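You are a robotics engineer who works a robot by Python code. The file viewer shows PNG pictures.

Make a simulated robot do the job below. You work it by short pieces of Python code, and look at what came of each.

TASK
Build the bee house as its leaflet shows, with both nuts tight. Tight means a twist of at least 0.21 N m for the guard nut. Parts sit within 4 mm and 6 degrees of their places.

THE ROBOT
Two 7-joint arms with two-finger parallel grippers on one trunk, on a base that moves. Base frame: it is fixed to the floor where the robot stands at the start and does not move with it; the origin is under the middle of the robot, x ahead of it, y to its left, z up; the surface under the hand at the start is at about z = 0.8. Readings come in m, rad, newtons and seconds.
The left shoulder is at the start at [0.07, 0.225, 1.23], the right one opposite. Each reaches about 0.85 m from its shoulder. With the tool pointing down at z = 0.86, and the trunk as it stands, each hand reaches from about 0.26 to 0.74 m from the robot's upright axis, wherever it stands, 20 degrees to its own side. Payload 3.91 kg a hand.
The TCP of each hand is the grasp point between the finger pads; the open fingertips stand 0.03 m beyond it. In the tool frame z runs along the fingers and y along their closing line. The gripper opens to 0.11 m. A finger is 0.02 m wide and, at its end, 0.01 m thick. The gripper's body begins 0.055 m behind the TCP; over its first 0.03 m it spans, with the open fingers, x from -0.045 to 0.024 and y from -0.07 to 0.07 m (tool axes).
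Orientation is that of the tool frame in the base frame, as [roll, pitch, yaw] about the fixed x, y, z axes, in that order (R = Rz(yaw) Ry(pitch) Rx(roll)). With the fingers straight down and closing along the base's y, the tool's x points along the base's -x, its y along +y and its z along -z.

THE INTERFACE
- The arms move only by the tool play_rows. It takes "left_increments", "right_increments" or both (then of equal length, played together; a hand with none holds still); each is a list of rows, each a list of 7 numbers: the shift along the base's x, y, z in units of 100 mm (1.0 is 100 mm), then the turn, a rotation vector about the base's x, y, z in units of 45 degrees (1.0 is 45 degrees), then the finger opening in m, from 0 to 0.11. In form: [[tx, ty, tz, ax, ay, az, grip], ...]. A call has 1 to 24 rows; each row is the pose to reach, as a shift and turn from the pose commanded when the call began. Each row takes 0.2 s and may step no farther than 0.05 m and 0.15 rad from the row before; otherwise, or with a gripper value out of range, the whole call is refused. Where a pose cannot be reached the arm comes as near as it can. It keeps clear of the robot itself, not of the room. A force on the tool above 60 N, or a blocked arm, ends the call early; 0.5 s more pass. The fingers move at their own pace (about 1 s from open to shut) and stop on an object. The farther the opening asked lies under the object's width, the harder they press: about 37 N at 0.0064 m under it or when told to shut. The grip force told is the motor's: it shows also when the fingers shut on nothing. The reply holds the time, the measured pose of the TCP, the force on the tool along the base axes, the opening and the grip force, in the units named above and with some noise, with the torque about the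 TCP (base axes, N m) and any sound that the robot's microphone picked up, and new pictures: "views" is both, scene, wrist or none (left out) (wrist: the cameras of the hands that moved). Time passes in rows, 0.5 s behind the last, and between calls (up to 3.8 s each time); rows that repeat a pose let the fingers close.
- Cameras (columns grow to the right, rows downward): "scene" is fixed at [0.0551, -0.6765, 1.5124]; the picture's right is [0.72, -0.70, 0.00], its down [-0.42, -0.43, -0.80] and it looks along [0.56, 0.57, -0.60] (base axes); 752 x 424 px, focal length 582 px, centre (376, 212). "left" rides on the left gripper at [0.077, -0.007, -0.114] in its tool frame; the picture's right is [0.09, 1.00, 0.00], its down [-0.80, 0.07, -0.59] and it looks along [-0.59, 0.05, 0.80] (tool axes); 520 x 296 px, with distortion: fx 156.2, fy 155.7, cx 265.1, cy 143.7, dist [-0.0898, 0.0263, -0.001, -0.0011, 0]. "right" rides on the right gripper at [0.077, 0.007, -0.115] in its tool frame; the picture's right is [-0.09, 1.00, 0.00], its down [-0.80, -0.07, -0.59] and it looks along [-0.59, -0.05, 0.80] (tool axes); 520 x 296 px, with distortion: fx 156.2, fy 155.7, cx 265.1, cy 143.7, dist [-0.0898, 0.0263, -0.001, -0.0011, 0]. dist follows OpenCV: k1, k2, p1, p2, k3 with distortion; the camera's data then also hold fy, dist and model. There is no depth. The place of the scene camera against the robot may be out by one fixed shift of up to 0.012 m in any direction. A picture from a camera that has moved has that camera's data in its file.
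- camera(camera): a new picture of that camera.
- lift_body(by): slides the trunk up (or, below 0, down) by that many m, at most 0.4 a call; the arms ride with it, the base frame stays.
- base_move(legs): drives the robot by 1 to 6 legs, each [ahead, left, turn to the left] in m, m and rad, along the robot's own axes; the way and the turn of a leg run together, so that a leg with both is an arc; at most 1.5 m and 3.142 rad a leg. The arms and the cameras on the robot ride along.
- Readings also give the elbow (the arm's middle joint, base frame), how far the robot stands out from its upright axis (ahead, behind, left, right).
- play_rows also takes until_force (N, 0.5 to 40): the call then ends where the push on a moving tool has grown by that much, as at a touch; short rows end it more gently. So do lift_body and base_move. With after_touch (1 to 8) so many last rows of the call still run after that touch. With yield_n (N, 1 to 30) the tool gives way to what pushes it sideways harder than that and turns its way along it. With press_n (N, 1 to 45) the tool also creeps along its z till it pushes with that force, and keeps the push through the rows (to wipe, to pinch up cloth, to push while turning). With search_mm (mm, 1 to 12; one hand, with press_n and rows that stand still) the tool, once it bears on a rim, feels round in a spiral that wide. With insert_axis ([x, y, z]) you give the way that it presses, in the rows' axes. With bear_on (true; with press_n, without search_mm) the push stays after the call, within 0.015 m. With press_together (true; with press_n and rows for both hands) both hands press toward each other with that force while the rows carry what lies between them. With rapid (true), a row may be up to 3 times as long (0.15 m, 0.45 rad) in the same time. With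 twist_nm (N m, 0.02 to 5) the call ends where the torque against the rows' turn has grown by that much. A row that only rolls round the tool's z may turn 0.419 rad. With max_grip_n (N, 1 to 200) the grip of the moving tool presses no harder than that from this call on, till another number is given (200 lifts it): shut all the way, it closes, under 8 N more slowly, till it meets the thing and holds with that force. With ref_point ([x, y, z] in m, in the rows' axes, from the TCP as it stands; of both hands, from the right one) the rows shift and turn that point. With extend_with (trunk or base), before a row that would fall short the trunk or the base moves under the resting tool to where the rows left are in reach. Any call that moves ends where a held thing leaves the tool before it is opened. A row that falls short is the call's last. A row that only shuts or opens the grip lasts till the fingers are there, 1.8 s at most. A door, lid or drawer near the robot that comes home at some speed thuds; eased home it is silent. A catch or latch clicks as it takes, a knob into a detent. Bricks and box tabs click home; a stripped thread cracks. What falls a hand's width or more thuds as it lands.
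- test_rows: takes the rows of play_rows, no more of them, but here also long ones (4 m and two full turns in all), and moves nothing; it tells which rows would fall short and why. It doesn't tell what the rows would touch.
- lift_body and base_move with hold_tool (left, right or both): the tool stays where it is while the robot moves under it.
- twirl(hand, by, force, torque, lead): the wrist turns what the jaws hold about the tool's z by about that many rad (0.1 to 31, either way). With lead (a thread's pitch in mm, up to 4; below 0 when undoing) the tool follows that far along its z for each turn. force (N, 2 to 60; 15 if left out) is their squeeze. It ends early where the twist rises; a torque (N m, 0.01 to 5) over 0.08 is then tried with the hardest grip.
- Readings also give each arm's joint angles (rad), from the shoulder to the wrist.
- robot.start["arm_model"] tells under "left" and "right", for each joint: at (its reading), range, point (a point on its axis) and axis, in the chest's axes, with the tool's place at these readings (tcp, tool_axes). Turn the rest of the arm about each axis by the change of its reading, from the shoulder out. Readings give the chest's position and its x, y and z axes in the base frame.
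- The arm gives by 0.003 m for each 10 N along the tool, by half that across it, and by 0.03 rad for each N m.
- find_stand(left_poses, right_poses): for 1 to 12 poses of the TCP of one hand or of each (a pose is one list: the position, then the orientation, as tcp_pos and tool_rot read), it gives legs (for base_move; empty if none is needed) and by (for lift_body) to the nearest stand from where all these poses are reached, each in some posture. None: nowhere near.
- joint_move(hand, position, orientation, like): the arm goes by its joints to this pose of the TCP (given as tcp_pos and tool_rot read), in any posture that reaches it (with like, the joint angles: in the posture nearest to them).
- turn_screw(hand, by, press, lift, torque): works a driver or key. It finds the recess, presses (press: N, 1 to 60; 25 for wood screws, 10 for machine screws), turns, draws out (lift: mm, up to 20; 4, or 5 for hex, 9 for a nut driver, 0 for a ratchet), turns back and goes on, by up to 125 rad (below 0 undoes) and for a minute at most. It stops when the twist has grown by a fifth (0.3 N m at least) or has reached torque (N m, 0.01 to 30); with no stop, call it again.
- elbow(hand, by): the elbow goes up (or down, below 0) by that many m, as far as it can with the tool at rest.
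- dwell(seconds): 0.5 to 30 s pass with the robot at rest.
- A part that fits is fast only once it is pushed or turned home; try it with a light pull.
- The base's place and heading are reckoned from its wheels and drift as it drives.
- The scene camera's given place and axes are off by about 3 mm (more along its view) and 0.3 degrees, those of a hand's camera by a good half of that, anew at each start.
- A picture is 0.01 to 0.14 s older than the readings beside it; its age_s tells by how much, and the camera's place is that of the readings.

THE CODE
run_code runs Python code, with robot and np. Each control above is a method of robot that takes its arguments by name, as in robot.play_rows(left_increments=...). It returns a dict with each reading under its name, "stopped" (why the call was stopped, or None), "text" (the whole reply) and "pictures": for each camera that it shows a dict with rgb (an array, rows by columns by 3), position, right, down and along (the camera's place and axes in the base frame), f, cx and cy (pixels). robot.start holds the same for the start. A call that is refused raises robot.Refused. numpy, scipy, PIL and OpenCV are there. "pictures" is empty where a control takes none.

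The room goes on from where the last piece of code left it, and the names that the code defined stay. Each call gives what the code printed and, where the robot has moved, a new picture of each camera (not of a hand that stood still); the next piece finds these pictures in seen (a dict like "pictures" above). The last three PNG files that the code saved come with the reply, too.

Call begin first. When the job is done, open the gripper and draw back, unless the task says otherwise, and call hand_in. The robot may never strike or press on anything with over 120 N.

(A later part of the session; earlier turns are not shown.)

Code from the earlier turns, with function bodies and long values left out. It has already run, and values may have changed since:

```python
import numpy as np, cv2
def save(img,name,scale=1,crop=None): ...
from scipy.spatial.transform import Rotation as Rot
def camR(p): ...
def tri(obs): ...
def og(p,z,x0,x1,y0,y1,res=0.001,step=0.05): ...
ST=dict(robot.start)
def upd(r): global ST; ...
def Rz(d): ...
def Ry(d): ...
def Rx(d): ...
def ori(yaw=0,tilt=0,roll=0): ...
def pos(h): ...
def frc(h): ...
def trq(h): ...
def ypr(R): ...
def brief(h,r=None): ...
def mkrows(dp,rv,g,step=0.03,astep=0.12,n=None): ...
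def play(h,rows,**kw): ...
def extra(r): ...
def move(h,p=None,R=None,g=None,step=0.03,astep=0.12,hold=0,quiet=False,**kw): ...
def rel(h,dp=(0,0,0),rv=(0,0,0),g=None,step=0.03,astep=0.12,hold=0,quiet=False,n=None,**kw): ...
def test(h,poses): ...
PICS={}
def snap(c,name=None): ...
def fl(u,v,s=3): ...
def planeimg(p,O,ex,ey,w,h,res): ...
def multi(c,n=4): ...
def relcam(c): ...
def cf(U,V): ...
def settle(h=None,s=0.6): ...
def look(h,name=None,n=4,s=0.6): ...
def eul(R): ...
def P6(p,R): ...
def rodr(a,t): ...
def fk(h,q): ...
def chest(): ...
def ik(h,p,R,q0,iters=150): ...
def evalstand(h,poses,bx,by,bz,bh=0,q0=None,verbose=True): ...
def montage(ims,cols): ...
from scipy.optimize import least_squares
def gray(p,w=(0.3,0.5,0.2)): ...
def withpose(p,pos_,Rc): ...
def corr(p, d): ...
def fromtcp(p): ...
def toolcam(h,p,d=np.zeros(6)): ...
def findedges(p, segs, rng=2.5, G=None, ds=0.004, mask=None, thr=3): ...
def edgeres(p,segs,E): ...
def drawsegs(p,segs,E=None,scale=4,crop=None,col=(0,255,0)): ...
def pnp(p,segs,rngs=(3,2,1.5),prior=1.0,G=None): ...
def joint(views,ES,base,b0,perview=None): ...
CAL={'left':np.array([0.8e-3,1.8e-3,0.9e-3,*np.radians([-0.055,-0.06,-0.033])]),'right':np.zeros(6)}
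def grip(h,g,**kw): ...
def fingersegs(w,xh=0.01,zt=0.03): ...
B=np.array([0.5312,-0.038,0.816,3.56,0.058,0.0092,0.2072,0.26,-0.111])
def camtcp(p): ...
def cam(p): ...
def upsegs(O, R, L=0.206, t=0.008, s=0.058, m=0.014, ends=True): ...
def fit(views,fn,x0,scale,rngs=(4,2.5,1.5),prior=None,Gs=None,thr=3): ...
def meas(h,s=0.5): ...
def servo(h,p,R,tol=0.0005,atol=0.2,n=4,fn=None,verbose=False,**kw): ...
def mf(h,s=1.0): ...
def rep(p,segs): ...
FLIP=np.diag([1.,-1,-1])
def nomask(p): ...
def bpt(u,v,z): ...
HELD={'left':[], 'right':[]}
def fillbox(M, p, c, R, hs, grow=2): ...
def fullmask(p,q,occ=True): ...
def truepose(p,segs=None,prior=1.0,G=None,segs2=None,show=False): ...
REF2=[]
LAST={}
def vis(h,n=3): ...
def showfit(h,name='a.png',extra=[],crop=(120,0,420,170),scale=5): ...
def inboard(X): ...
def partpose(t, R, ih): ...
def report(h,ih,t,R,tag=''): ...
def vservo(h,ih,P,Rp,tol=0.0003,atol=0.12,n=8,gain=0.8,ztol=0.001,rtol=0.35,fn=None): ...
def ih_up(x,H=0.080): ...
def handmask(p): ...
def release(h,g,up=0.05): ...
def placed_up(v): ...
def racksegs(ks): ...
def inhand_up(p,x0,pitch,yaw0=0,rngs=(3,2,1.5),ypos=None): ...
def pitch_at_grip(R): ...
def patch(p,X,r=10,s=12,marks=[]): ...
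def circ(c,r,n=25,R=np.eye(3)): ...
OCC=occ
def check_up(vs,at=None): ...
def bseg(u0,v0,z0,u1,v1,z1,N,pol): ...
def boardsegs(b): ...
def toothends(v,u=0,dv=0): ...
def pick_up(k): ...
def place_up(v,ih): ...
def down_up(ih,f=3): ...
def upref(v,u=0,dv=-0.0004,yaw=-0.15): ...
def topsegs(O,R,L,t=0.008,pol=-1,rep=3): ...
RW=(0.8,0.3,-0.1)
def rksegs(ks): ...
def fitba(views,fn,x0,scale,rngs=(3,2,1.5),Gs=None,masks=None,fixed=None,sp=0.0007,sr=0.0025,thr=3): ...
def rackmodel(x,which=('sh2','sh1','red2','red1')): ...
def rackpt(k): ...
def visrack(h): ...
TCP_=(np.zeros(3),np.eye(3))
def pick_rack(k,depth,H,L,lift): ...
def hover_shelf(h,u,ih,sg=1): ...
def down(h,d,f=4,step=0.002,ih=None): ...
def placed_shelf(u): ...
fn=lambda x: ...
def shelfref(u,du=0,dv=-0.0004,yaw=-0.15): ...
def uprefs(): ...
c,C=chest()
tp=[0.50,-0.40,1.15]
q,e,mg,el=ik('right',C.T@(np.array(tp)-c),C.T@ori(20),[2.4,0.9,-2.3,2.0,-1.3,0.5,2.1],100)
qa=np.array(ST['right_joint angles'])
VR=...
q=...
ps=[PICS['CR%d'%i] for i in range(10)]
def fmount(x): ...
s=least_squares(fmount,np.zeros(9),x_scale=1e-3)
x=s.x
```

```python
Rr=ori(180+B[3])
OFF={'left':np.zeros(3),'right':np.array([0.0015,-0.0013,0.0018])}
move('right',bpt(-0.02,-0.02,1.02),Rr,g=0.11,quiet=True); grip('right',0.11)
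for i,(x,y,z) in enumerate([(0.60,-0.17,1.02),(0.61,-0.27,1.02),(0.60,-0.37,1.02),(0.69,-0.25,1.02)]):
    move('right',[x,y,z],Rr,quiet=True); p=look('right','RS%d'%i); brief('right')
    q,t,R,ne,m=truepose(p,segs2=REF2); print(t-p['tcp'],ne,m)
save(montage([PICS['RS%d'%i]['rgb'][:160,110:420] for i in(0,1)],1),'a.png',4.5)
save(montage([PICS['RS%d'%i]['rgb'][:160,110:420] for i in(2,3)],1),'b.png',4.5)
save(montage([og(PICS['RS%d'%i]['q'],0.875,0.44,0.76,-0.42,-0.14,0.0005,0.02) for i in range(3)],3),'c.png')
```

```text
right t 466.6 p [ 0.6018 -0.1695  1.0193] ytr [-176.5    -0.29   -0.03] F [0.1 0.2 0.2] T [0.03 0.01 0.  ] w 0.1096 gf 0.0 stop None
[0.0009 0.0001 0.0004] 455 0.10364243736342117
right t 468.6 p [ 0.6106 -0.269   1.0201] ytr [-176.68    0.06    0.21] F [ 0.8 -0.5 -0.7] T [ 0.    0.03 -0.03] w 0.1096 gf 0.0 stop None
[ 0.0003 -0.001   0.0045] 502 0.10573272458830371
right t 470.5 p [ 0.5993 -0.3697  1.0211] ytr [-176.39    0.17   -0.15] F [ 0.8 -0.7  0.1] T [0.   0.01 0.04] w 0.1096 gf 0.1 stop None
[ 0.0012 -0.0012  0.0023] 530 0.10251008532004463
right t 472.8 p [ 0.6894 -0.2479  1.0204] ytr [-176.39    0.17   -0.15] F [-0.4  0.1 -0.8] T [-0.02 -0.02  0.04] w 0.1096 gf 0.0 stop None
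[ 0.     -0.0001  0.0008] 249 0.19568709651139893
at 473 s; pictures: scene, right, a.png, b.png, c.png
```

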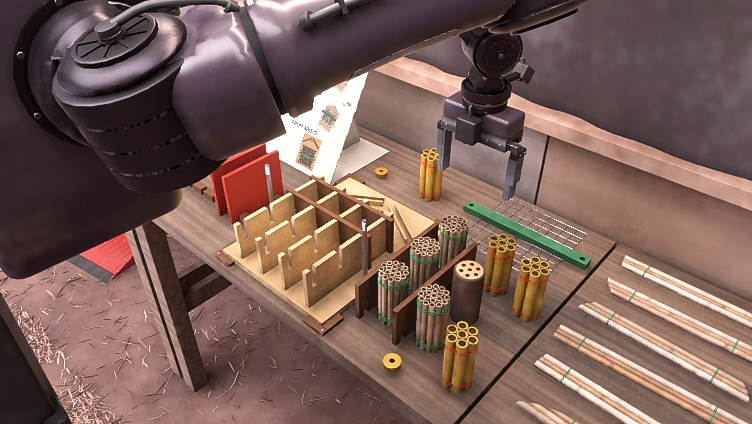

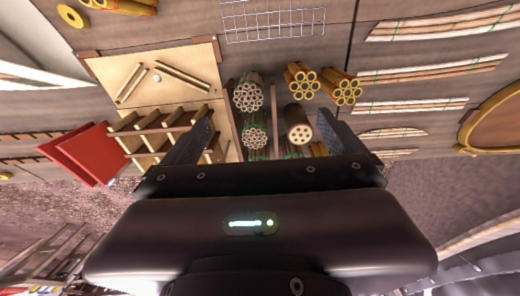

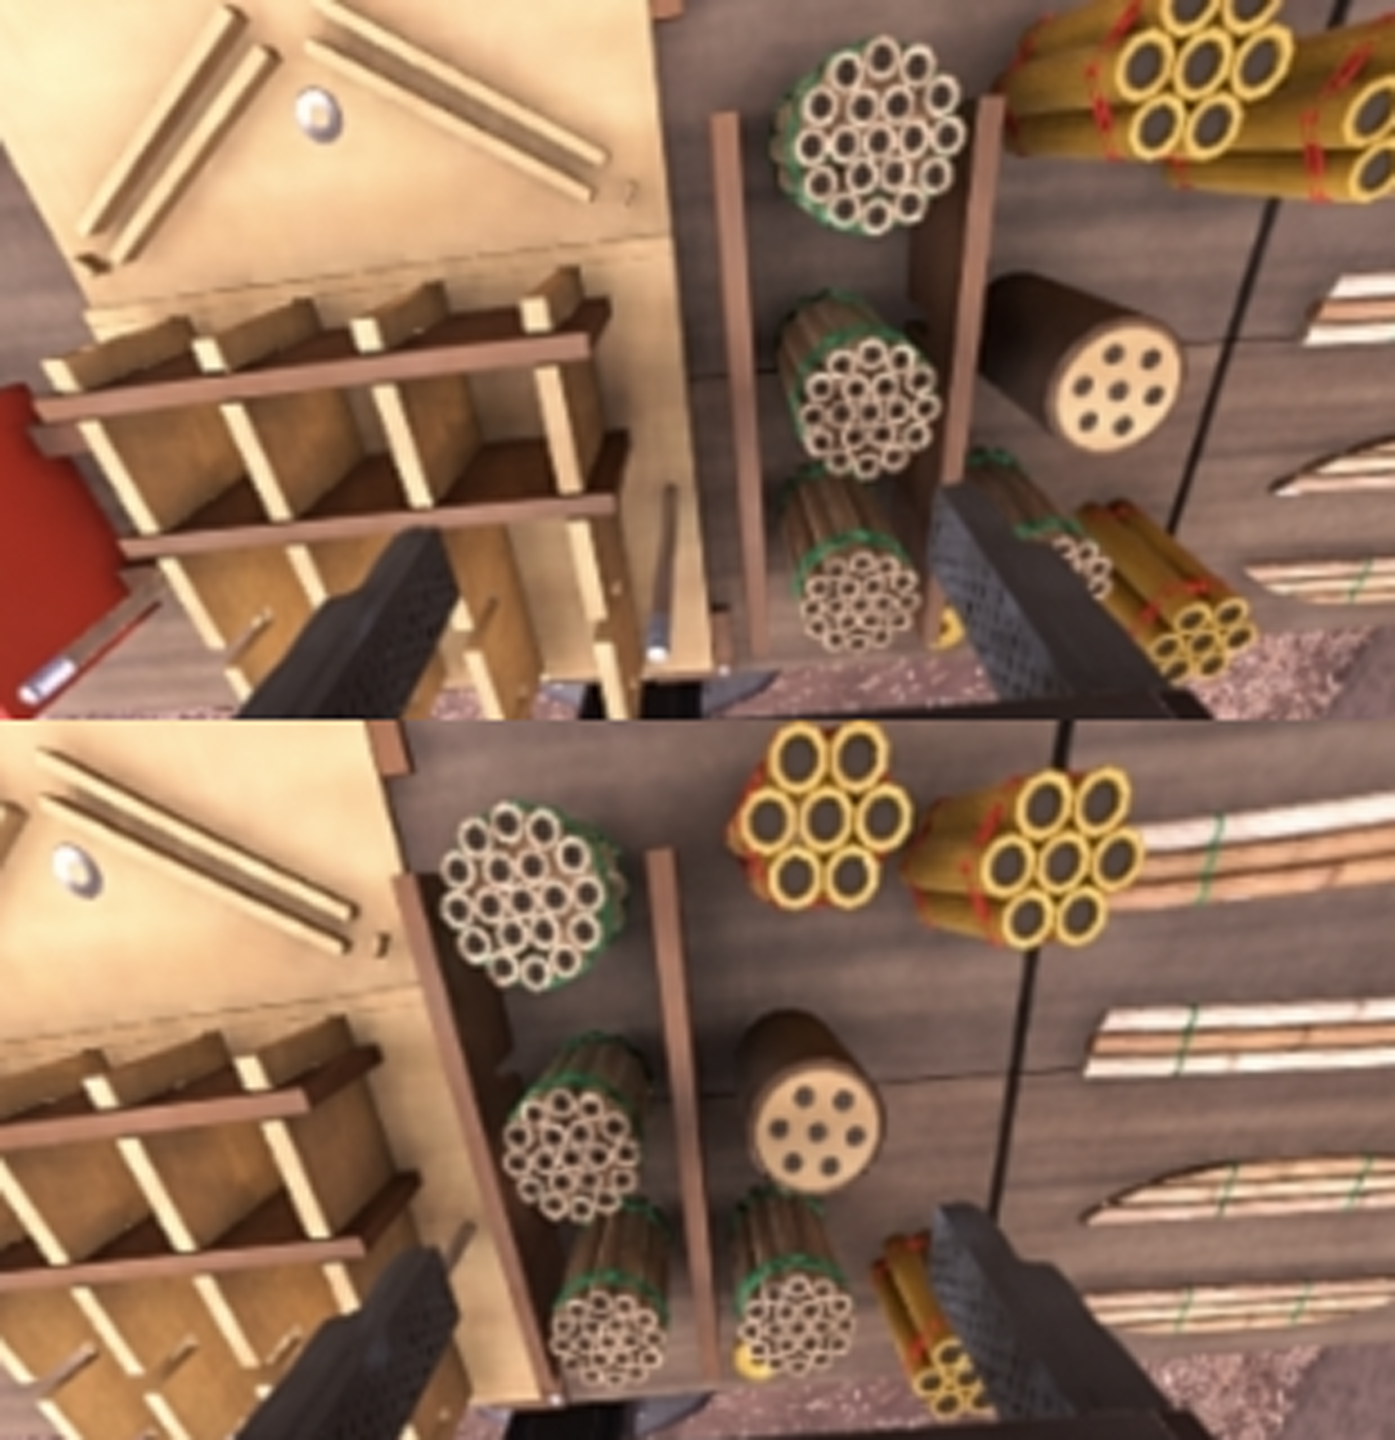

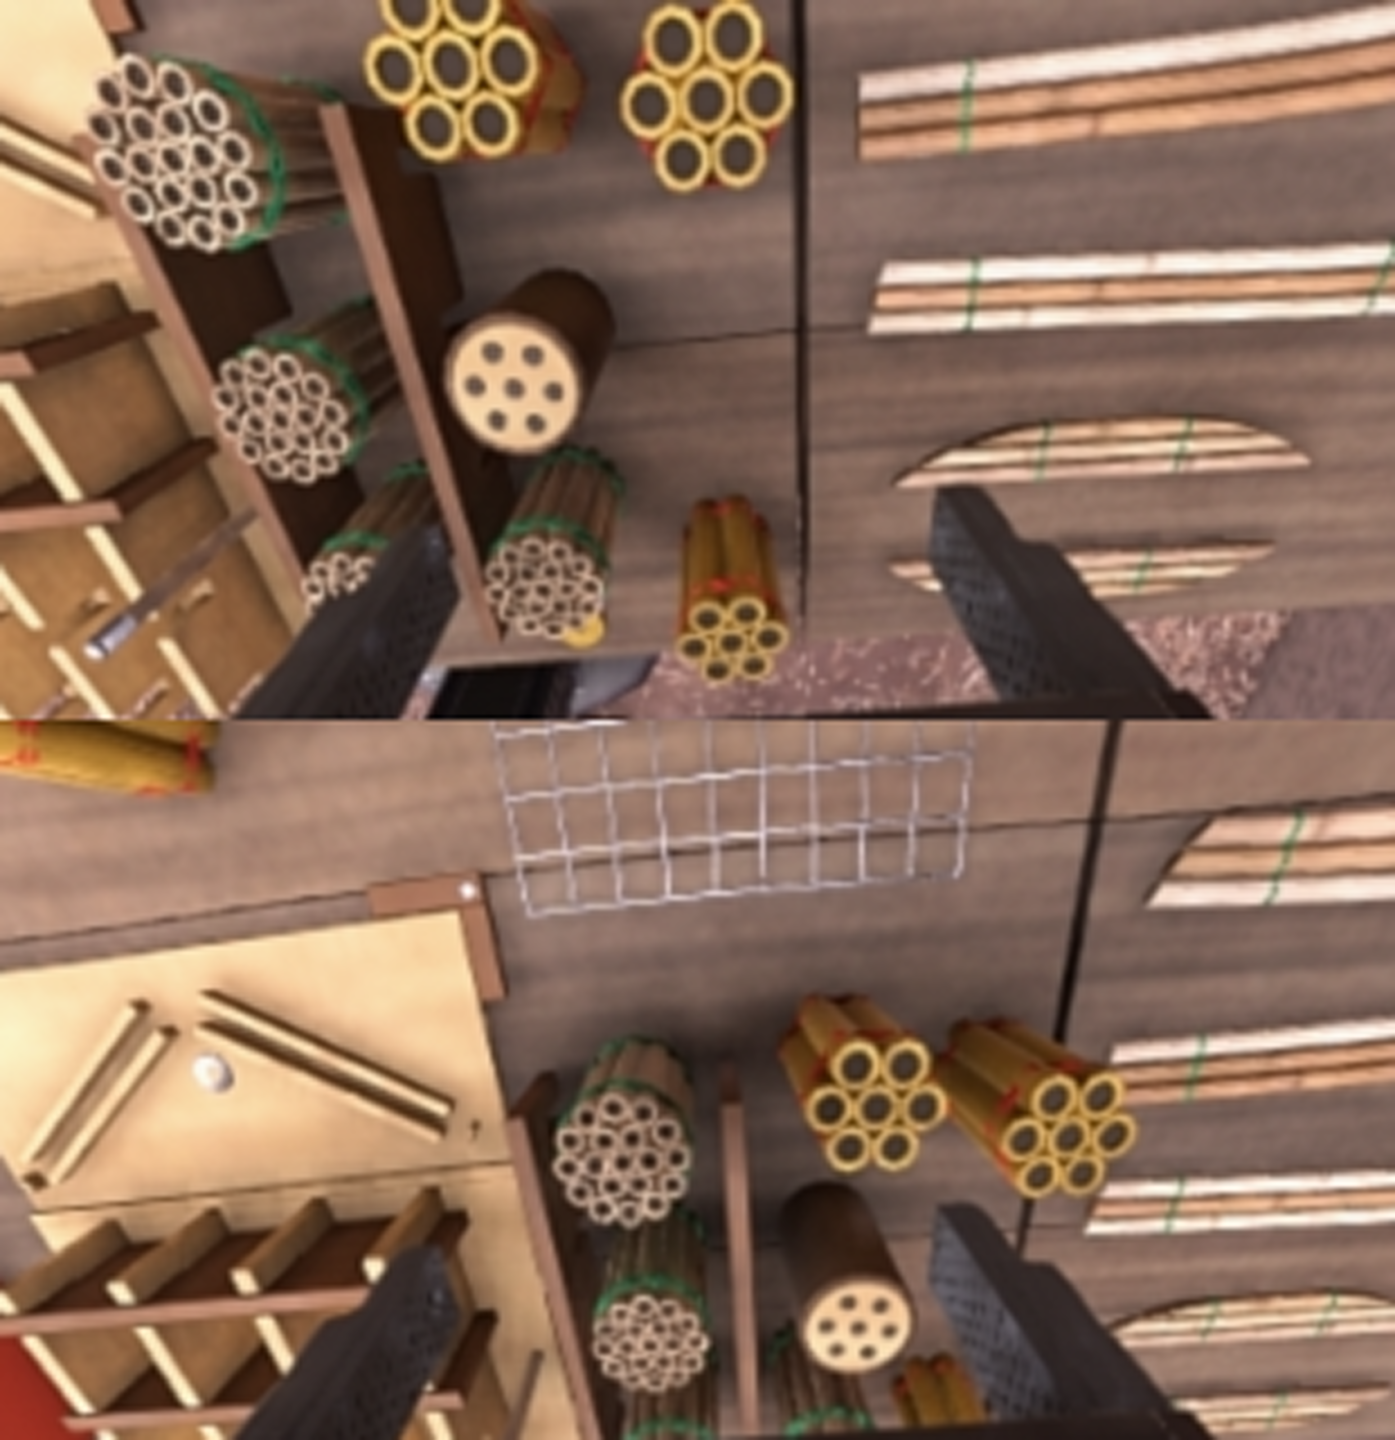

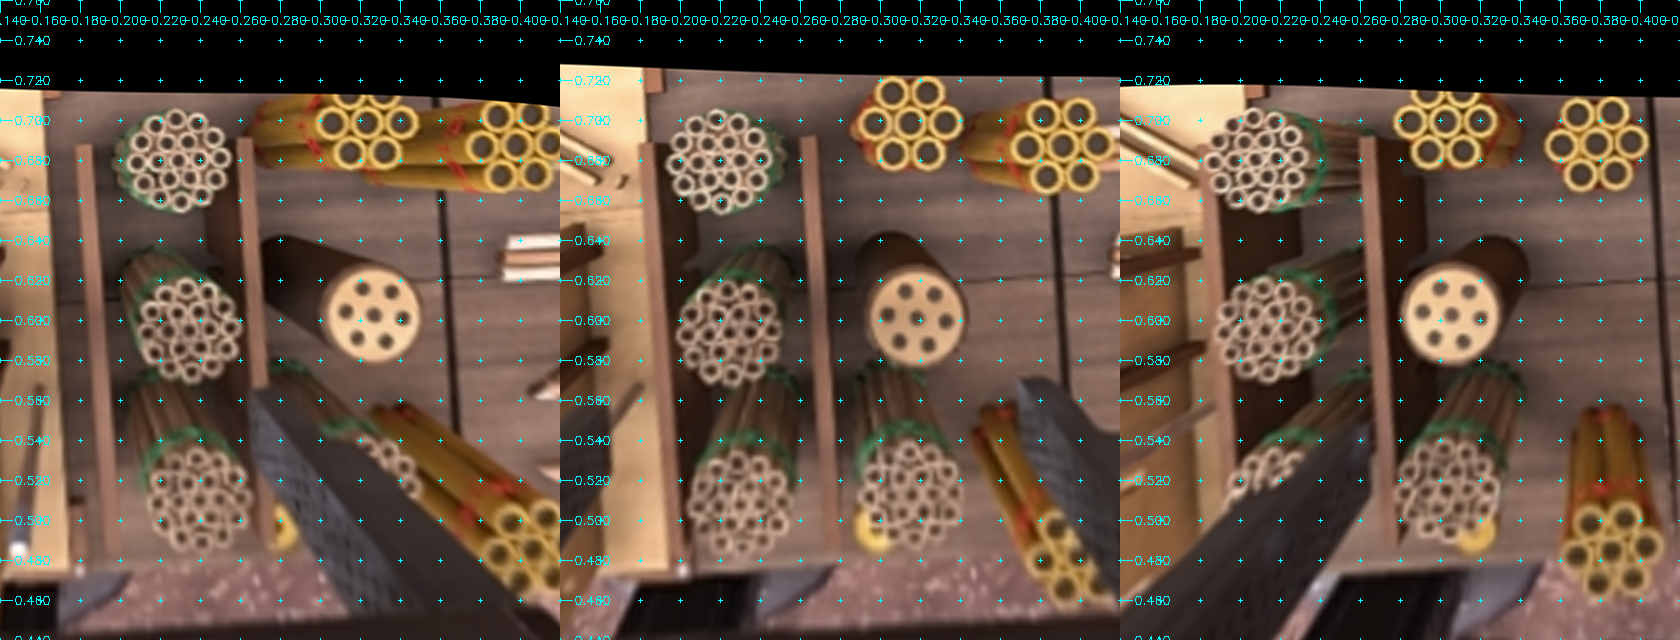

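```python
def m45(U,V): return (110+(U+.5)/4.5-.5,(V%720+.5)/4.5-.5)
Q=[PICS['RS%d'%i]['q'] for i in range(4)]
obs=dict(reedF=[(0,881,141),(1,521,900),(2,172,157),(3,623,1162)],reedM=[(0,869,411),(1,572,1156),(2,284,414),(3,650,1341)],
 reedN=[(0,857,598),(1,608,1337)],reed4=[(1,797,1322),(2,545,585)],log=[(0,1118,390),(1,817,1131),(2,514,388),(3,858,1326)],
 bamA=[(0,1205,66),(1,826,819),(2,452,66),(3,876,1108)],bamB=[(1,1063,861),(2,708,100),(3,1069,1136)],bamN=[(0,1199,640),(2,732,642)])
FI={}
for k,o in obs.items():
    X,e=tri([(Q[i],m45(U,V)) for i,U,V in o]); FI[k]=X; print(k,X,np.abs(e).max())
Gs=[gray(p,RW) for p in Q]
FS={}
for nm,x0 in dict(f1=[0.585,-0.188,0.875,3.6],f2=[0.589,-0.269,0.875,3.6]).items():
    x,Es,m=fit(Q,lambda x:topsegs(x[:3],Rz(x[3]),0.206,0.0083),x0,[.003,.003,.003,1],Gs=Gs,rngs=(2.5,2,1.5)); print(nm,x,[len(e) for e in Es],m); FS[nm]=x
ims=[]
for i in(0,1,2):
    im=og(Q[i],0.8985,0.46,0.74,-0.42,-0.16,0.0005,0.02)
    for k,X in FI.items(): cv2.circle(im,(int((-0.16-X[1])/0.0005),int((0.74-X[0])/0.0005)),46,(255,0,255),1)
    ims.append(im)
save(montage(ims,3),'a.png')
save(montage([drawsegs(Q[i],sum([topsegs(x[:3],Rz(x[3]),0.206,0.0083) for x in FS.values()],[]),None,5,(170,0,350,160)) for i in(0,1)],2),'b.png')
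```

```text
reedF [ 0.6802 -0.2245  0.9007] 0.5
reedM [ 0.6031 -0.229   0.8978] 0.6
reedN [ 0.5243 -0.2336  0.8939] 0.5
reed4 [ 0.5326 -0.3113  0.9002] 0.2
log [ 0.6099 -0.3128  0.8996] 0.8
bamA [ 0.697  -0.3101  0.9001] 1.0
bamB [ 0.6873 -0.3784  0.9005] 1.2
bamN [ 0.502  -0.3852  0.8968] 0.5
f1 [ 0.5853 -0.1892  0.8738  4.3005] [107, 55, 46, 60] 0.19290333268238824
f2 [ 0.5889 -0.2691  0.8738  3.6284] [71, 97, 86, 80] 0.2119826786516819
at 473 s; pictures: a.png, b.png
```

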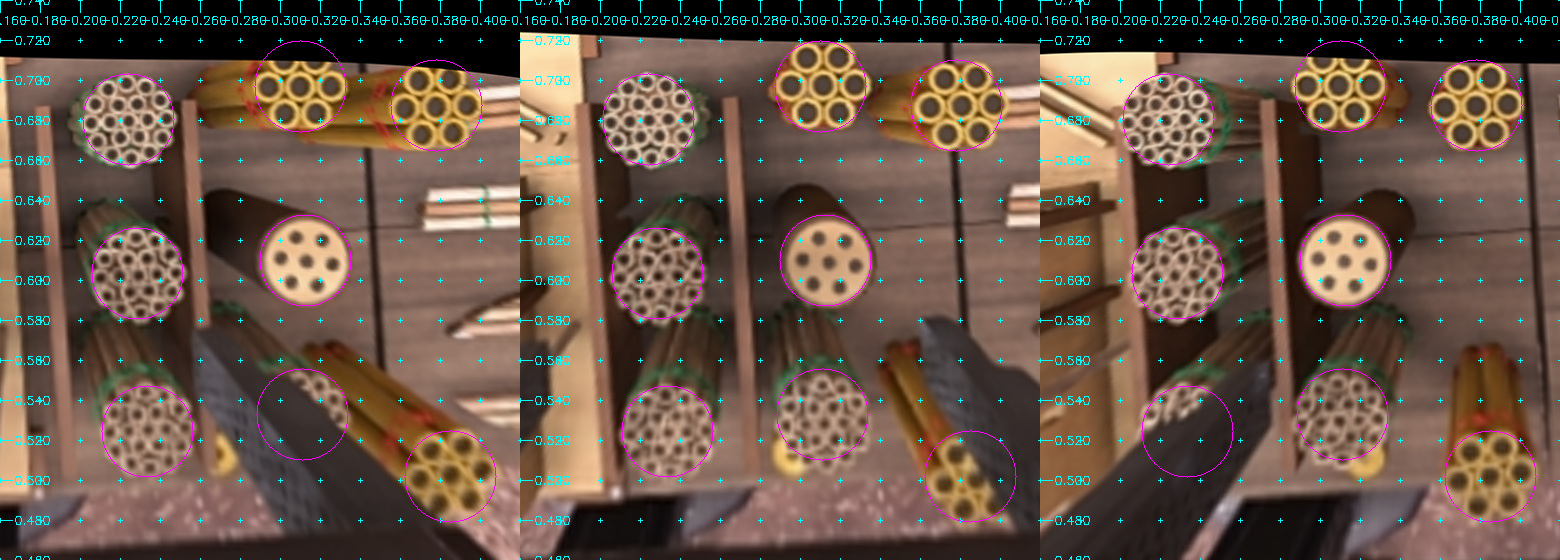

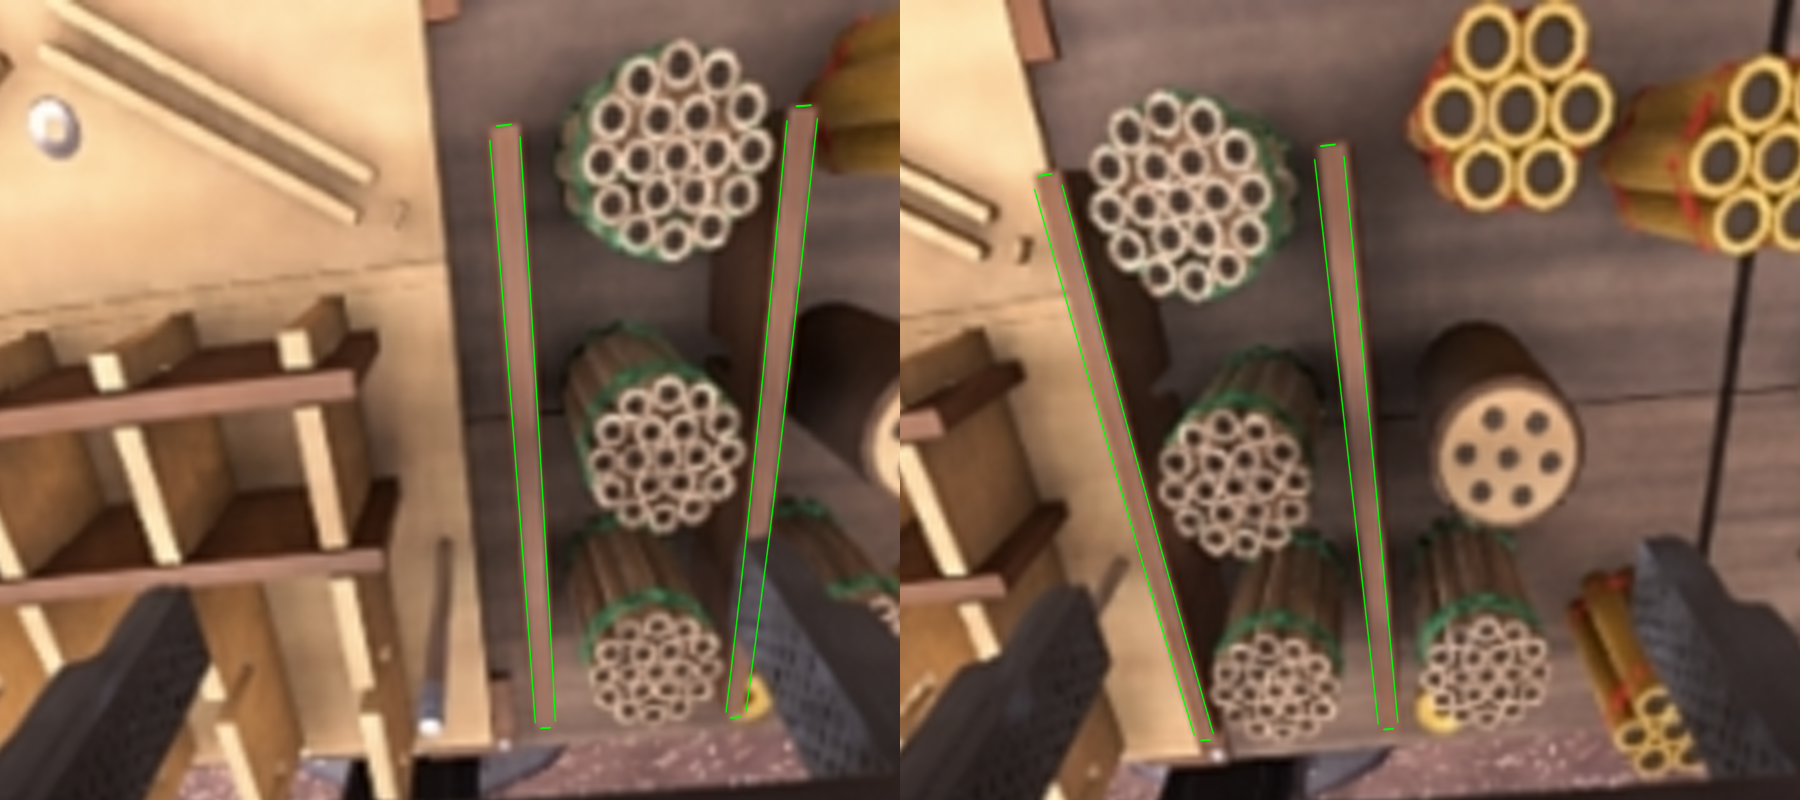

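```python
FI['reedN']=np.array([0.5272,-0.2330,0.899]); FI['bamN']=np.array([0.5038,-0.385,0.899])
FOCC={k:(np.r_[X[:2],0.85],Rz(B[3]),(0.023,0.023,0.05)) for k,X in FI.items()}
for k,x in FS.items(): FOCC[k]=(np.r_[x[:2],0.837],Rz(x[3]),(0.103,0.004,0.037))
def fullmask(p,q,occ=True):
    M=handmask(p)
    if p.get('cam') in HELD:
        tc=toolcam(p['cam'],p,CAL[p['cam']])
        for b in HELD[p['cam']]: fillbox(M,tc,*b)
    if occ:
        for b in OCC+[v for k,v in FOCC.items() if k in FS]: fillbox(M,q,*b)
    for k,b in FOCC.items():
        if k not in FS: fillbox(M,q,*b)
    return M
def fsegs(): return sum([topsegs(x[:3],Rz(x[3]),0.206,0.0083,pol=0) for k,x in FS.items() if k in FOCC],[])
def visfree(h):
    p=look(h,n=3,s=0.5); q,t,R,ne,m=truepose(p,segs2=REF2+fsegs()); LAST[h]=p
    if ne<60 or m>0.3: print('  weak fit',ne,m)
    return t,R
def approach_free(k,d=0.055,depth=0.003):
    h='right'; x=FS[k]; X=x[:3]+Rz(x[3])[:,0]*d; Rp=ori(180+x[3])
    move(h,X+[0,0,0.12],Rp,g=0.02,quiet=True); grip(h,0.02)
    move(h,X+[0,0,0.075],Rp,quiet=True)
    vservo(h,TCP_,X+[0,0,0.066],Rp,tol=0.0008,atol=0.5,ztol=0.002,fn=visfree,n=4)
    showfit(h,'b.png')
    r=rel(h,(0,0,-0.029),until_force=3,quiet=True)
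    if r['stopped']: print(r['stopped']); return
    vservo(h,TCP_,X+[0,0,0.036],Rp,tol=0.0008,atol=0.4,ztol=0.002,fn=visfree,n=3)
    r=rel(h,(0,0,-0.036-depth),until_force=3,quiet=True)
    if r['stopped']: print(r['stopped']); return
    vservo(h,TCP_,X-[0,0,depth],Rp,tol=0.0008,atol=0.4,ztol=0.0015,fn=visfree,n=3)
    showfit(h)
approach_free('f1')
```

```text
err [-0.12  0.97 -9.62] [ 0.11  0.08 -0.17]
  err [ 0.83 -0.09  0.07] [-0.23 -0.26  0.37]
  err [ 0.32 -0.21 -0.06] [ 0.21 -0.   -0.16]
  err [ 0.14 -0.64 -0.11] [ 0.17  0.08 -0.14]
  err [ 0.9   0.91 -0.25] [ 0.24  0.03 -0.14]
  err [0.8  0.13 0.07] [-0.41 -0.08 -0.12]
  err [-0.79  0.31 -0.66] [0.05 0.16 0.33]
at 485 s; pictures: scene, right, b.png, a.png
```

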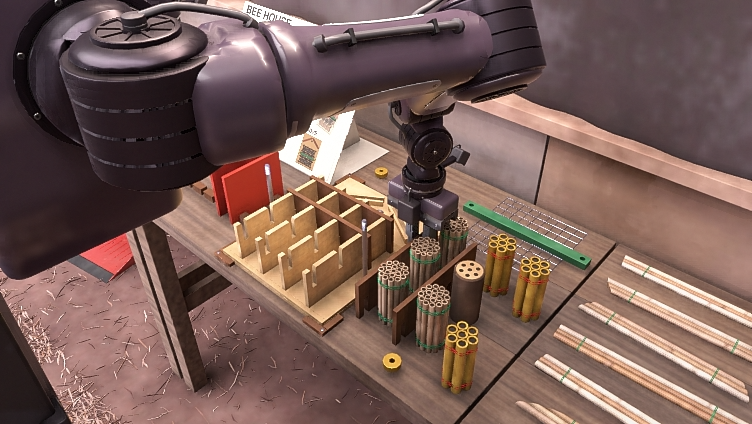

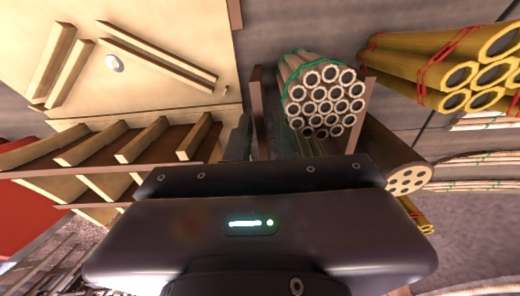

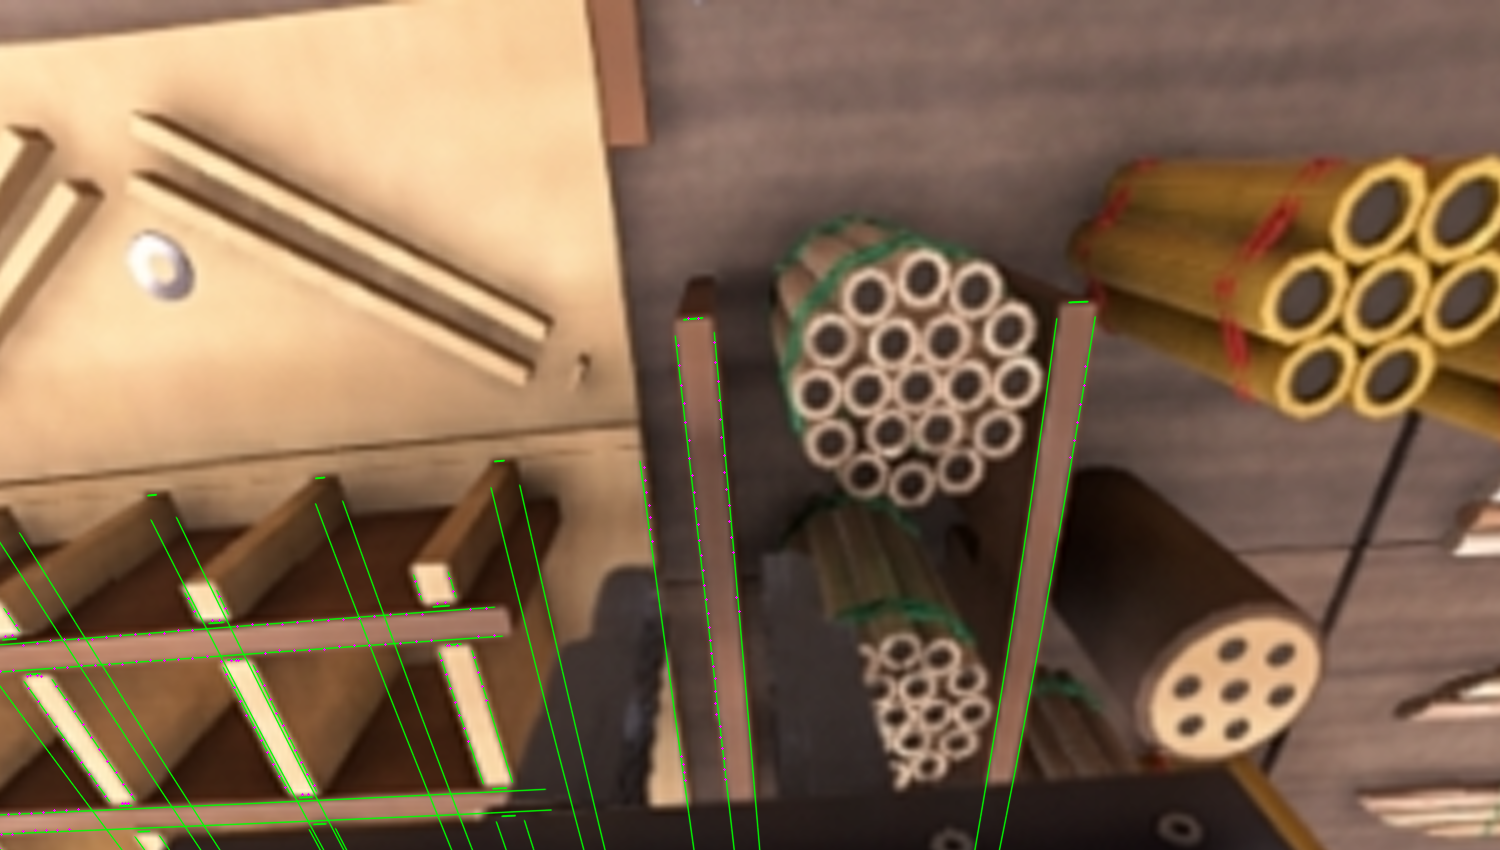

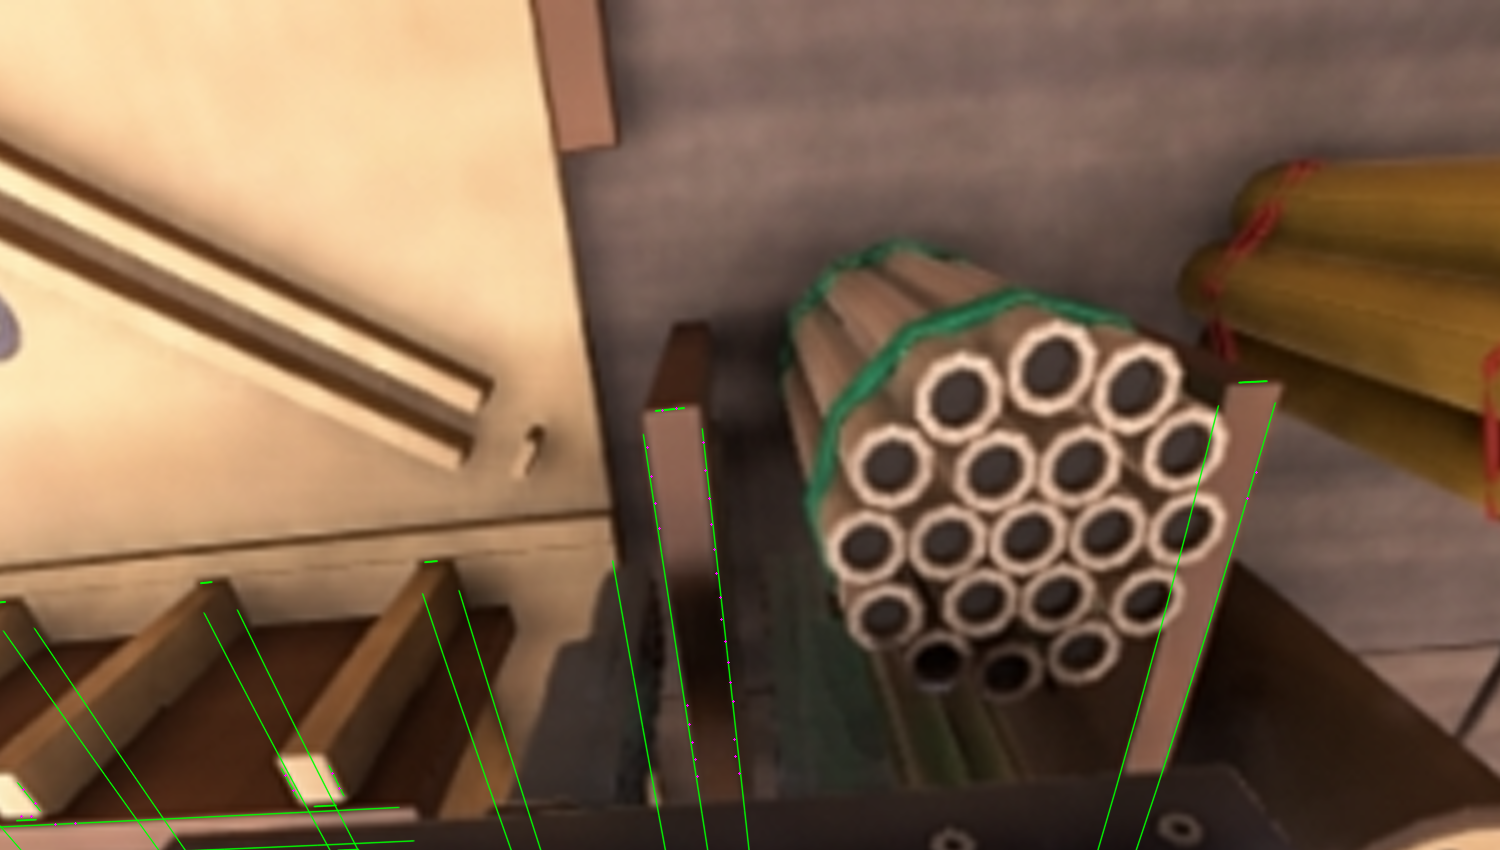

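```python
def grab_free(k):
    h='right'; x=FS[k]
    t0,R0_=visfree(h); x0=R0_.T@(x[:3]-t0); pt=pitch_at_grip(R0_)
    grip(h,0.0); brief(h); print(mf(h))
    t,R=visfree(h); x1=R.T@(x[:3]-t); print('in hand',x0,pt,x1,pitch_at_grip(R))
    r=rel(h,(0,0,0.11),until_force=4); 
    FOCC.pop(k)
    p=look(h,'heldf'); tc=toolcam(h,p,CAL[h]); H=0.0725; pt=pitch_at_grip(R)
    def fn(y):
        Rp=Rz(y[3])@Ry(y[4])@FLIP; O=y[:3]; f=lambda u,v,w=0:O+Rp@np.array([u,v,w]); U=Rp[:,0];V=Rp[:,1]
        S=[(f(0.075,s*.0041),f(0.101,s*.0041),s*V,0) for s in(1,-1)]+[(f(0.02,s*.0041),f(0.04,s*.0041),s*V,0) for s in(1,-1)]
        return S+[(f(.103,-.002),f(.103,.002),U,-1)]*4+[(f(.103,-.002,-H),f(.103,.002,-H),U,1)]*4
    y0=np.r_[x1[0],0,x1[2],0,pt]; y=y0.copy(); sc_=np.array([.001,.0005,.0007,0.15,0.25])
    for rg in(2,1.5):
        E=findedges(tc,fn(y),rg,mask=nomask(p),ds=0.002,G=gray(p,RW))
        y=least_squares(lambda y:np.r_[edgeres(tc,fn(y),E),0.3*(y-y0)/sc_],y,loss='soft_l1',f_scale=0.3,x_scale=sc_).x
    print('fit',y,len(E)); save(drawsegs(tc,fn(y),E,8,(205,40,315,165)),'a.png')
    ih=ih_up(y,0.0735); HELD[h]=[(ih[0]+ih[1]@[0,0,H/2],ih[1],(0.104,0.005,H/2))]
    return ih
ih=grab_free('f1')
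```

```text
right t 486.4 p [ 0.6406 -0.1855  0.8703] ytr [-175.99   -0.23   -0.09] F [0.8 0.6 1.9] T [ 0.02  0.01 -0.03] w 0.0072 gf 37.3 stop None
[0.74 0.38 1.83]
in hand [-0.0556  0.     -0.0026] -0.16322441047637665 [-0.0559  0.0003 -0.0026] -0.0525898951237875
right t 492.7 p [ 0.6393 -0.184   0.9808] ytr [-175.99   -0.34    0.03] F [-0.1 -0.5 -0.7] T [-0.01 -0.01  0.03] w 0.0072 gf 37.1 stop None
  >> right joints allow a turn about the tool's z of: [3.665, -2.793]
fit [-0.0561  0.0001 -0.0015 -0.0519  0.0511] 44
at 493 s; pictures: scene, right, a.png
```

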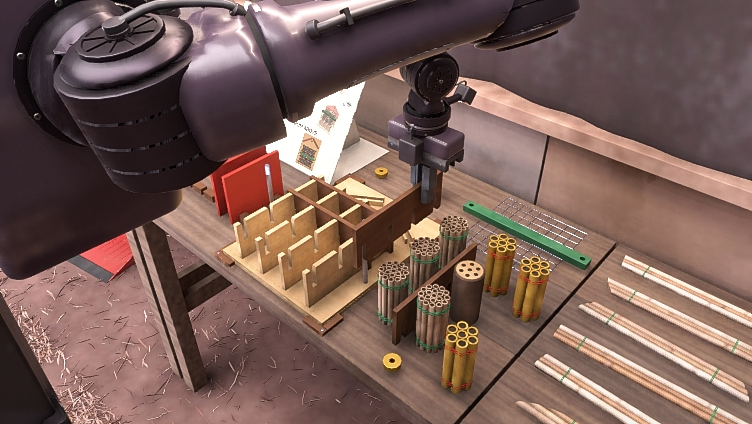

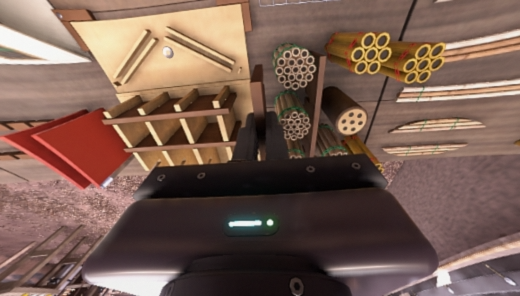

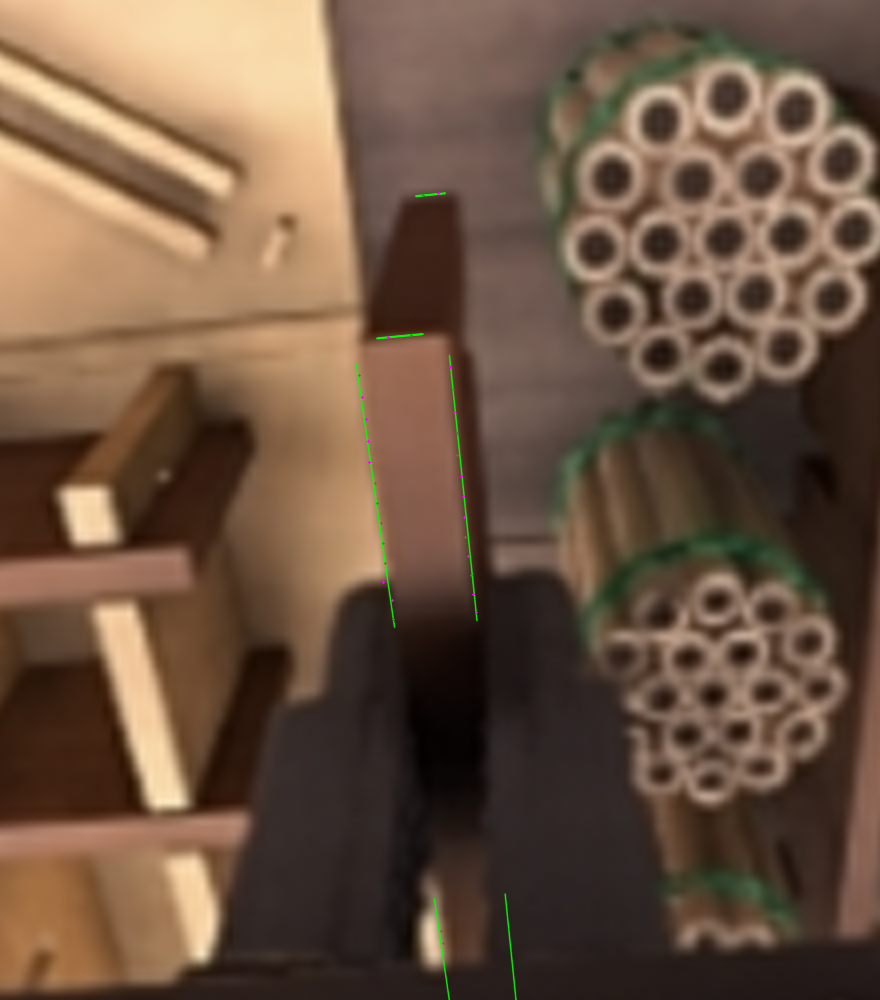

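```python
Rs2=ori(90+B[3])
def carry_shelf_r(u,ih):
    h='right'; P=pos(h)
    move(h,[P[0],P[1],1.055],None,quiet=True)
    move(h,bpt(u,-0.056,1.055),Rs2,quiet=True)
    move(h,bpt(u,-0.056,1.035),Rs2,quiet=True)
    vservo(h,ih,bpt(u,-0.0005,0.962),Rz(B[3]-90.1),tol=0.0015,atol=0.6,ztol=0.003,n=2)
    r=rel(h,(0,0,-0.04),until_force=4,quiet=True)
    if r['stopped']: print(r['stopped']); return
    hover_shelf(h,u,ih,-1)
carry_shelf_r(-0.029,ih)
p=multi('scene',3); save(p['rgb'],'b.png',6,(210,150,420,330))
```

```text
err [-0.32  0.91 -3.37] [-0.12 -0.37  0.04]
  err [-0.22  0.03 -0.6 ] [-0.02  0.33  0.08]
  err [-0.88  0.85 -2.27] [-0.08  0.28  0.1 ]
  err [ -0.86   0.82 -29.75] [-0.07  0.3   0.1 ]
  err [0.7  1.01 0.02] [-0.    0.15  0.08]
  err [ 0.32 -0.48 -0.68] [0.02 0.15 0.06]
at 505 s; pictures: scene, right, a.png, b.png
```

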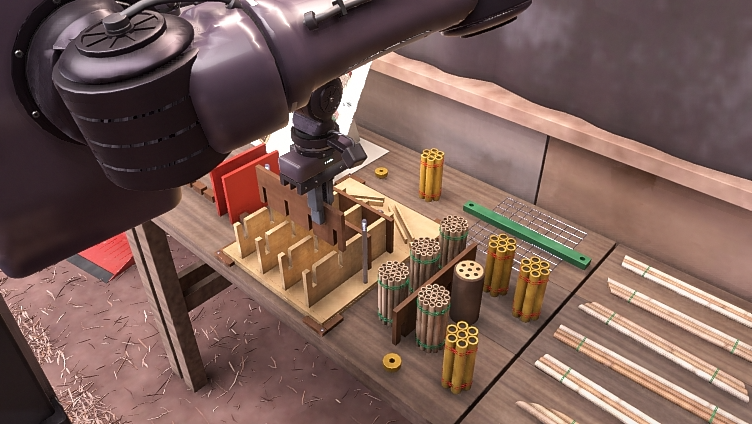

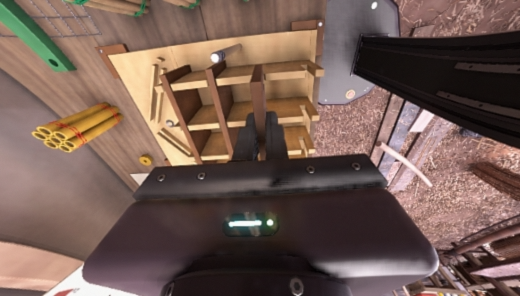

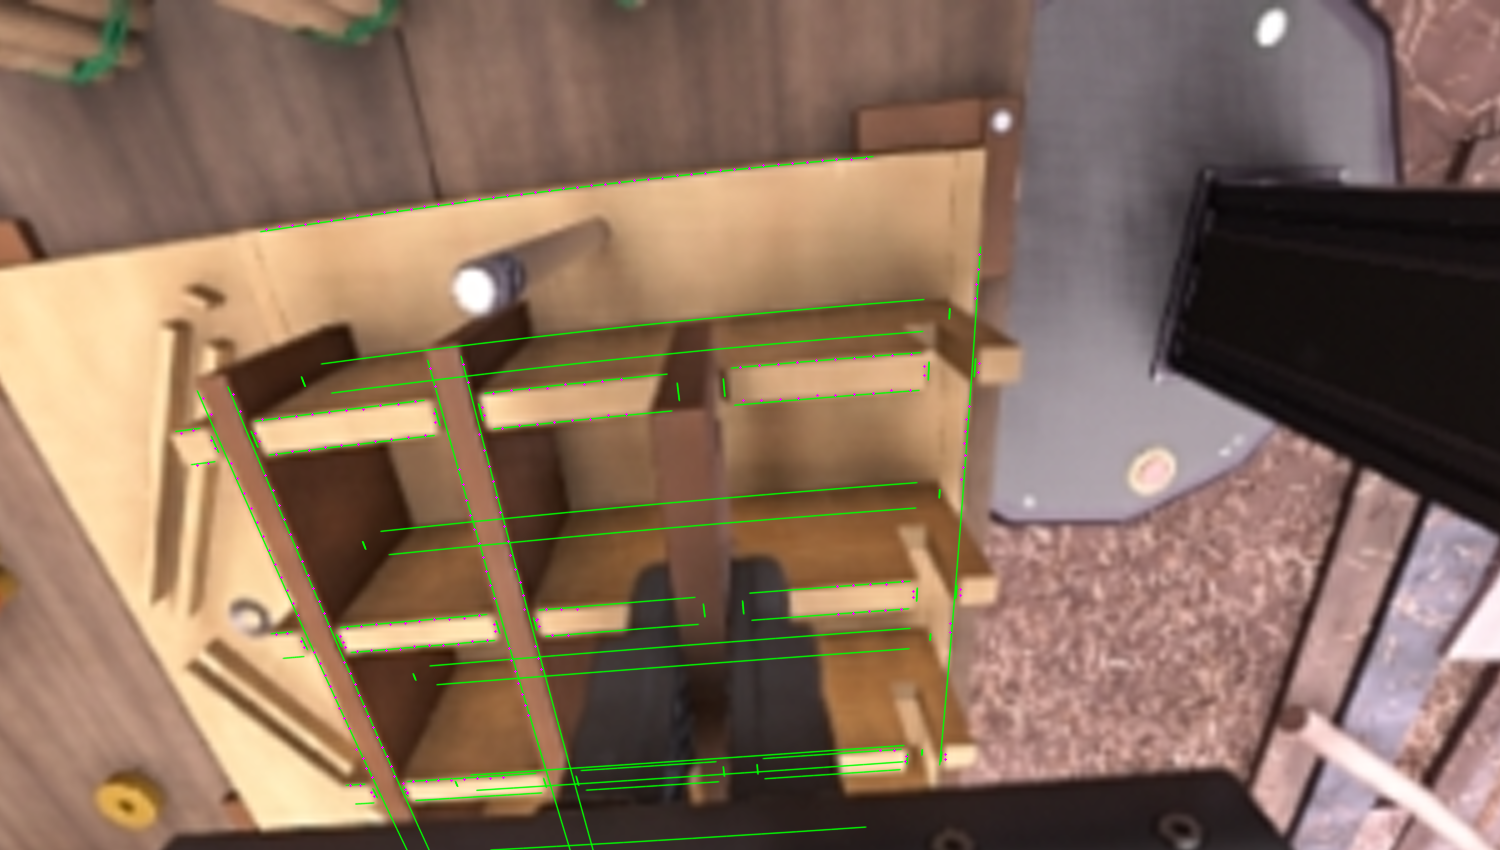

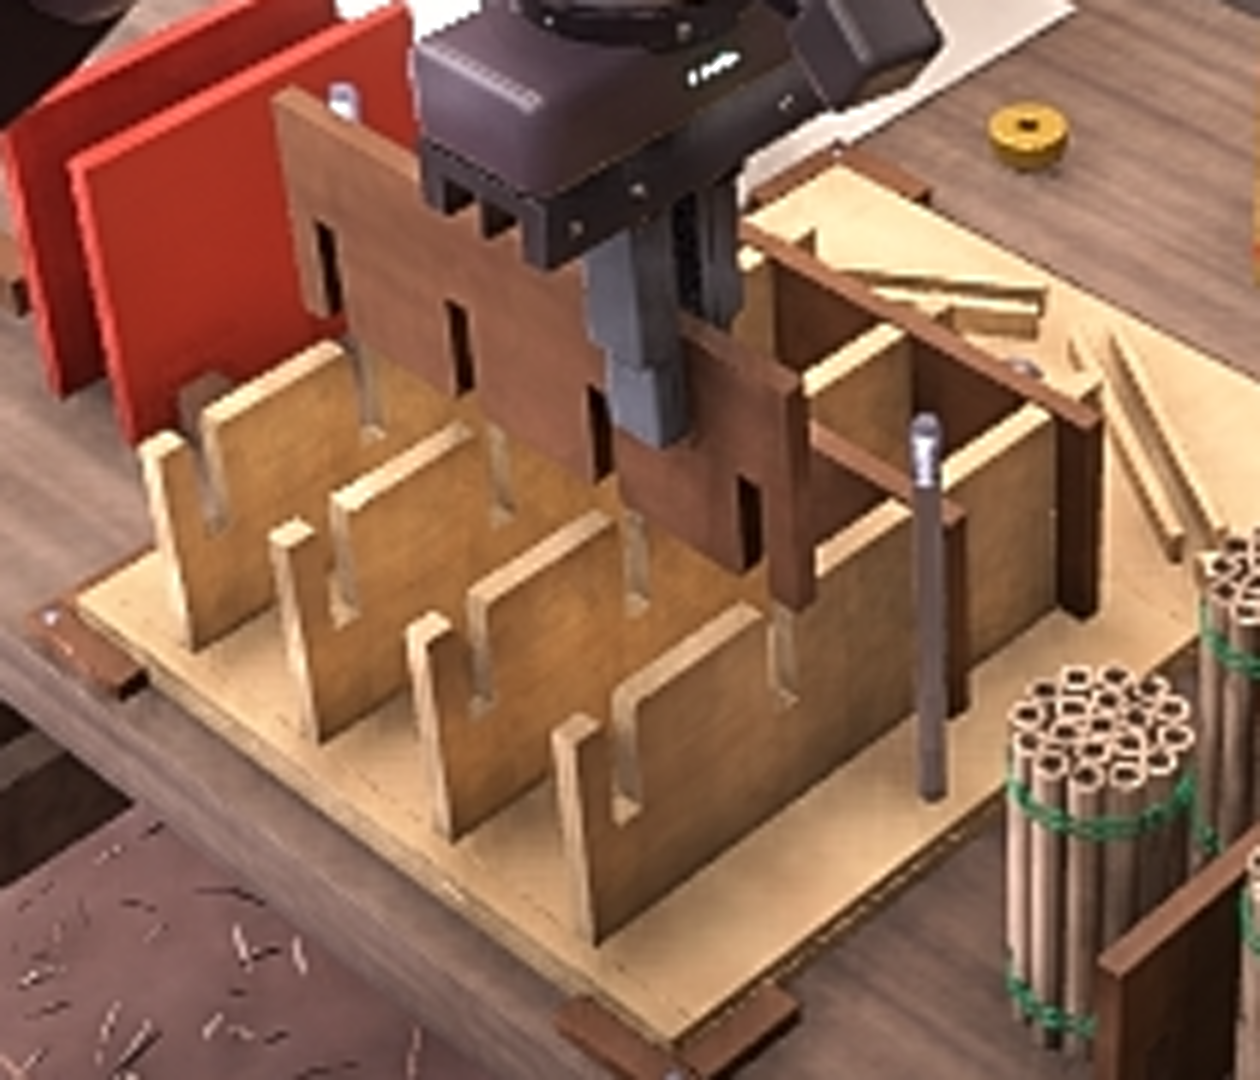

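```python
def seat_shelf(h,ih):
    s=down(h,0.032,f=3,ih=ih)
    if s: return
    s=down(h,0.048,f=3,ih=ih)
seat_shelf('right',ih)
```

```text
free [ 0.34 -0.12 -0.78] [-0.03  0.02 -0.02]
 part uvz [-29.42   1.09 861.67] rot [-90.1    0.07   0.18]
stopped [ 0.16 -2.31 -0.08] [-0.02 -0.02 -0.01]
 part uvz [-28.25   0.76 815.13] rot [-90.11   1.14   0.46]
at 517 s; pictures: scene, right
```

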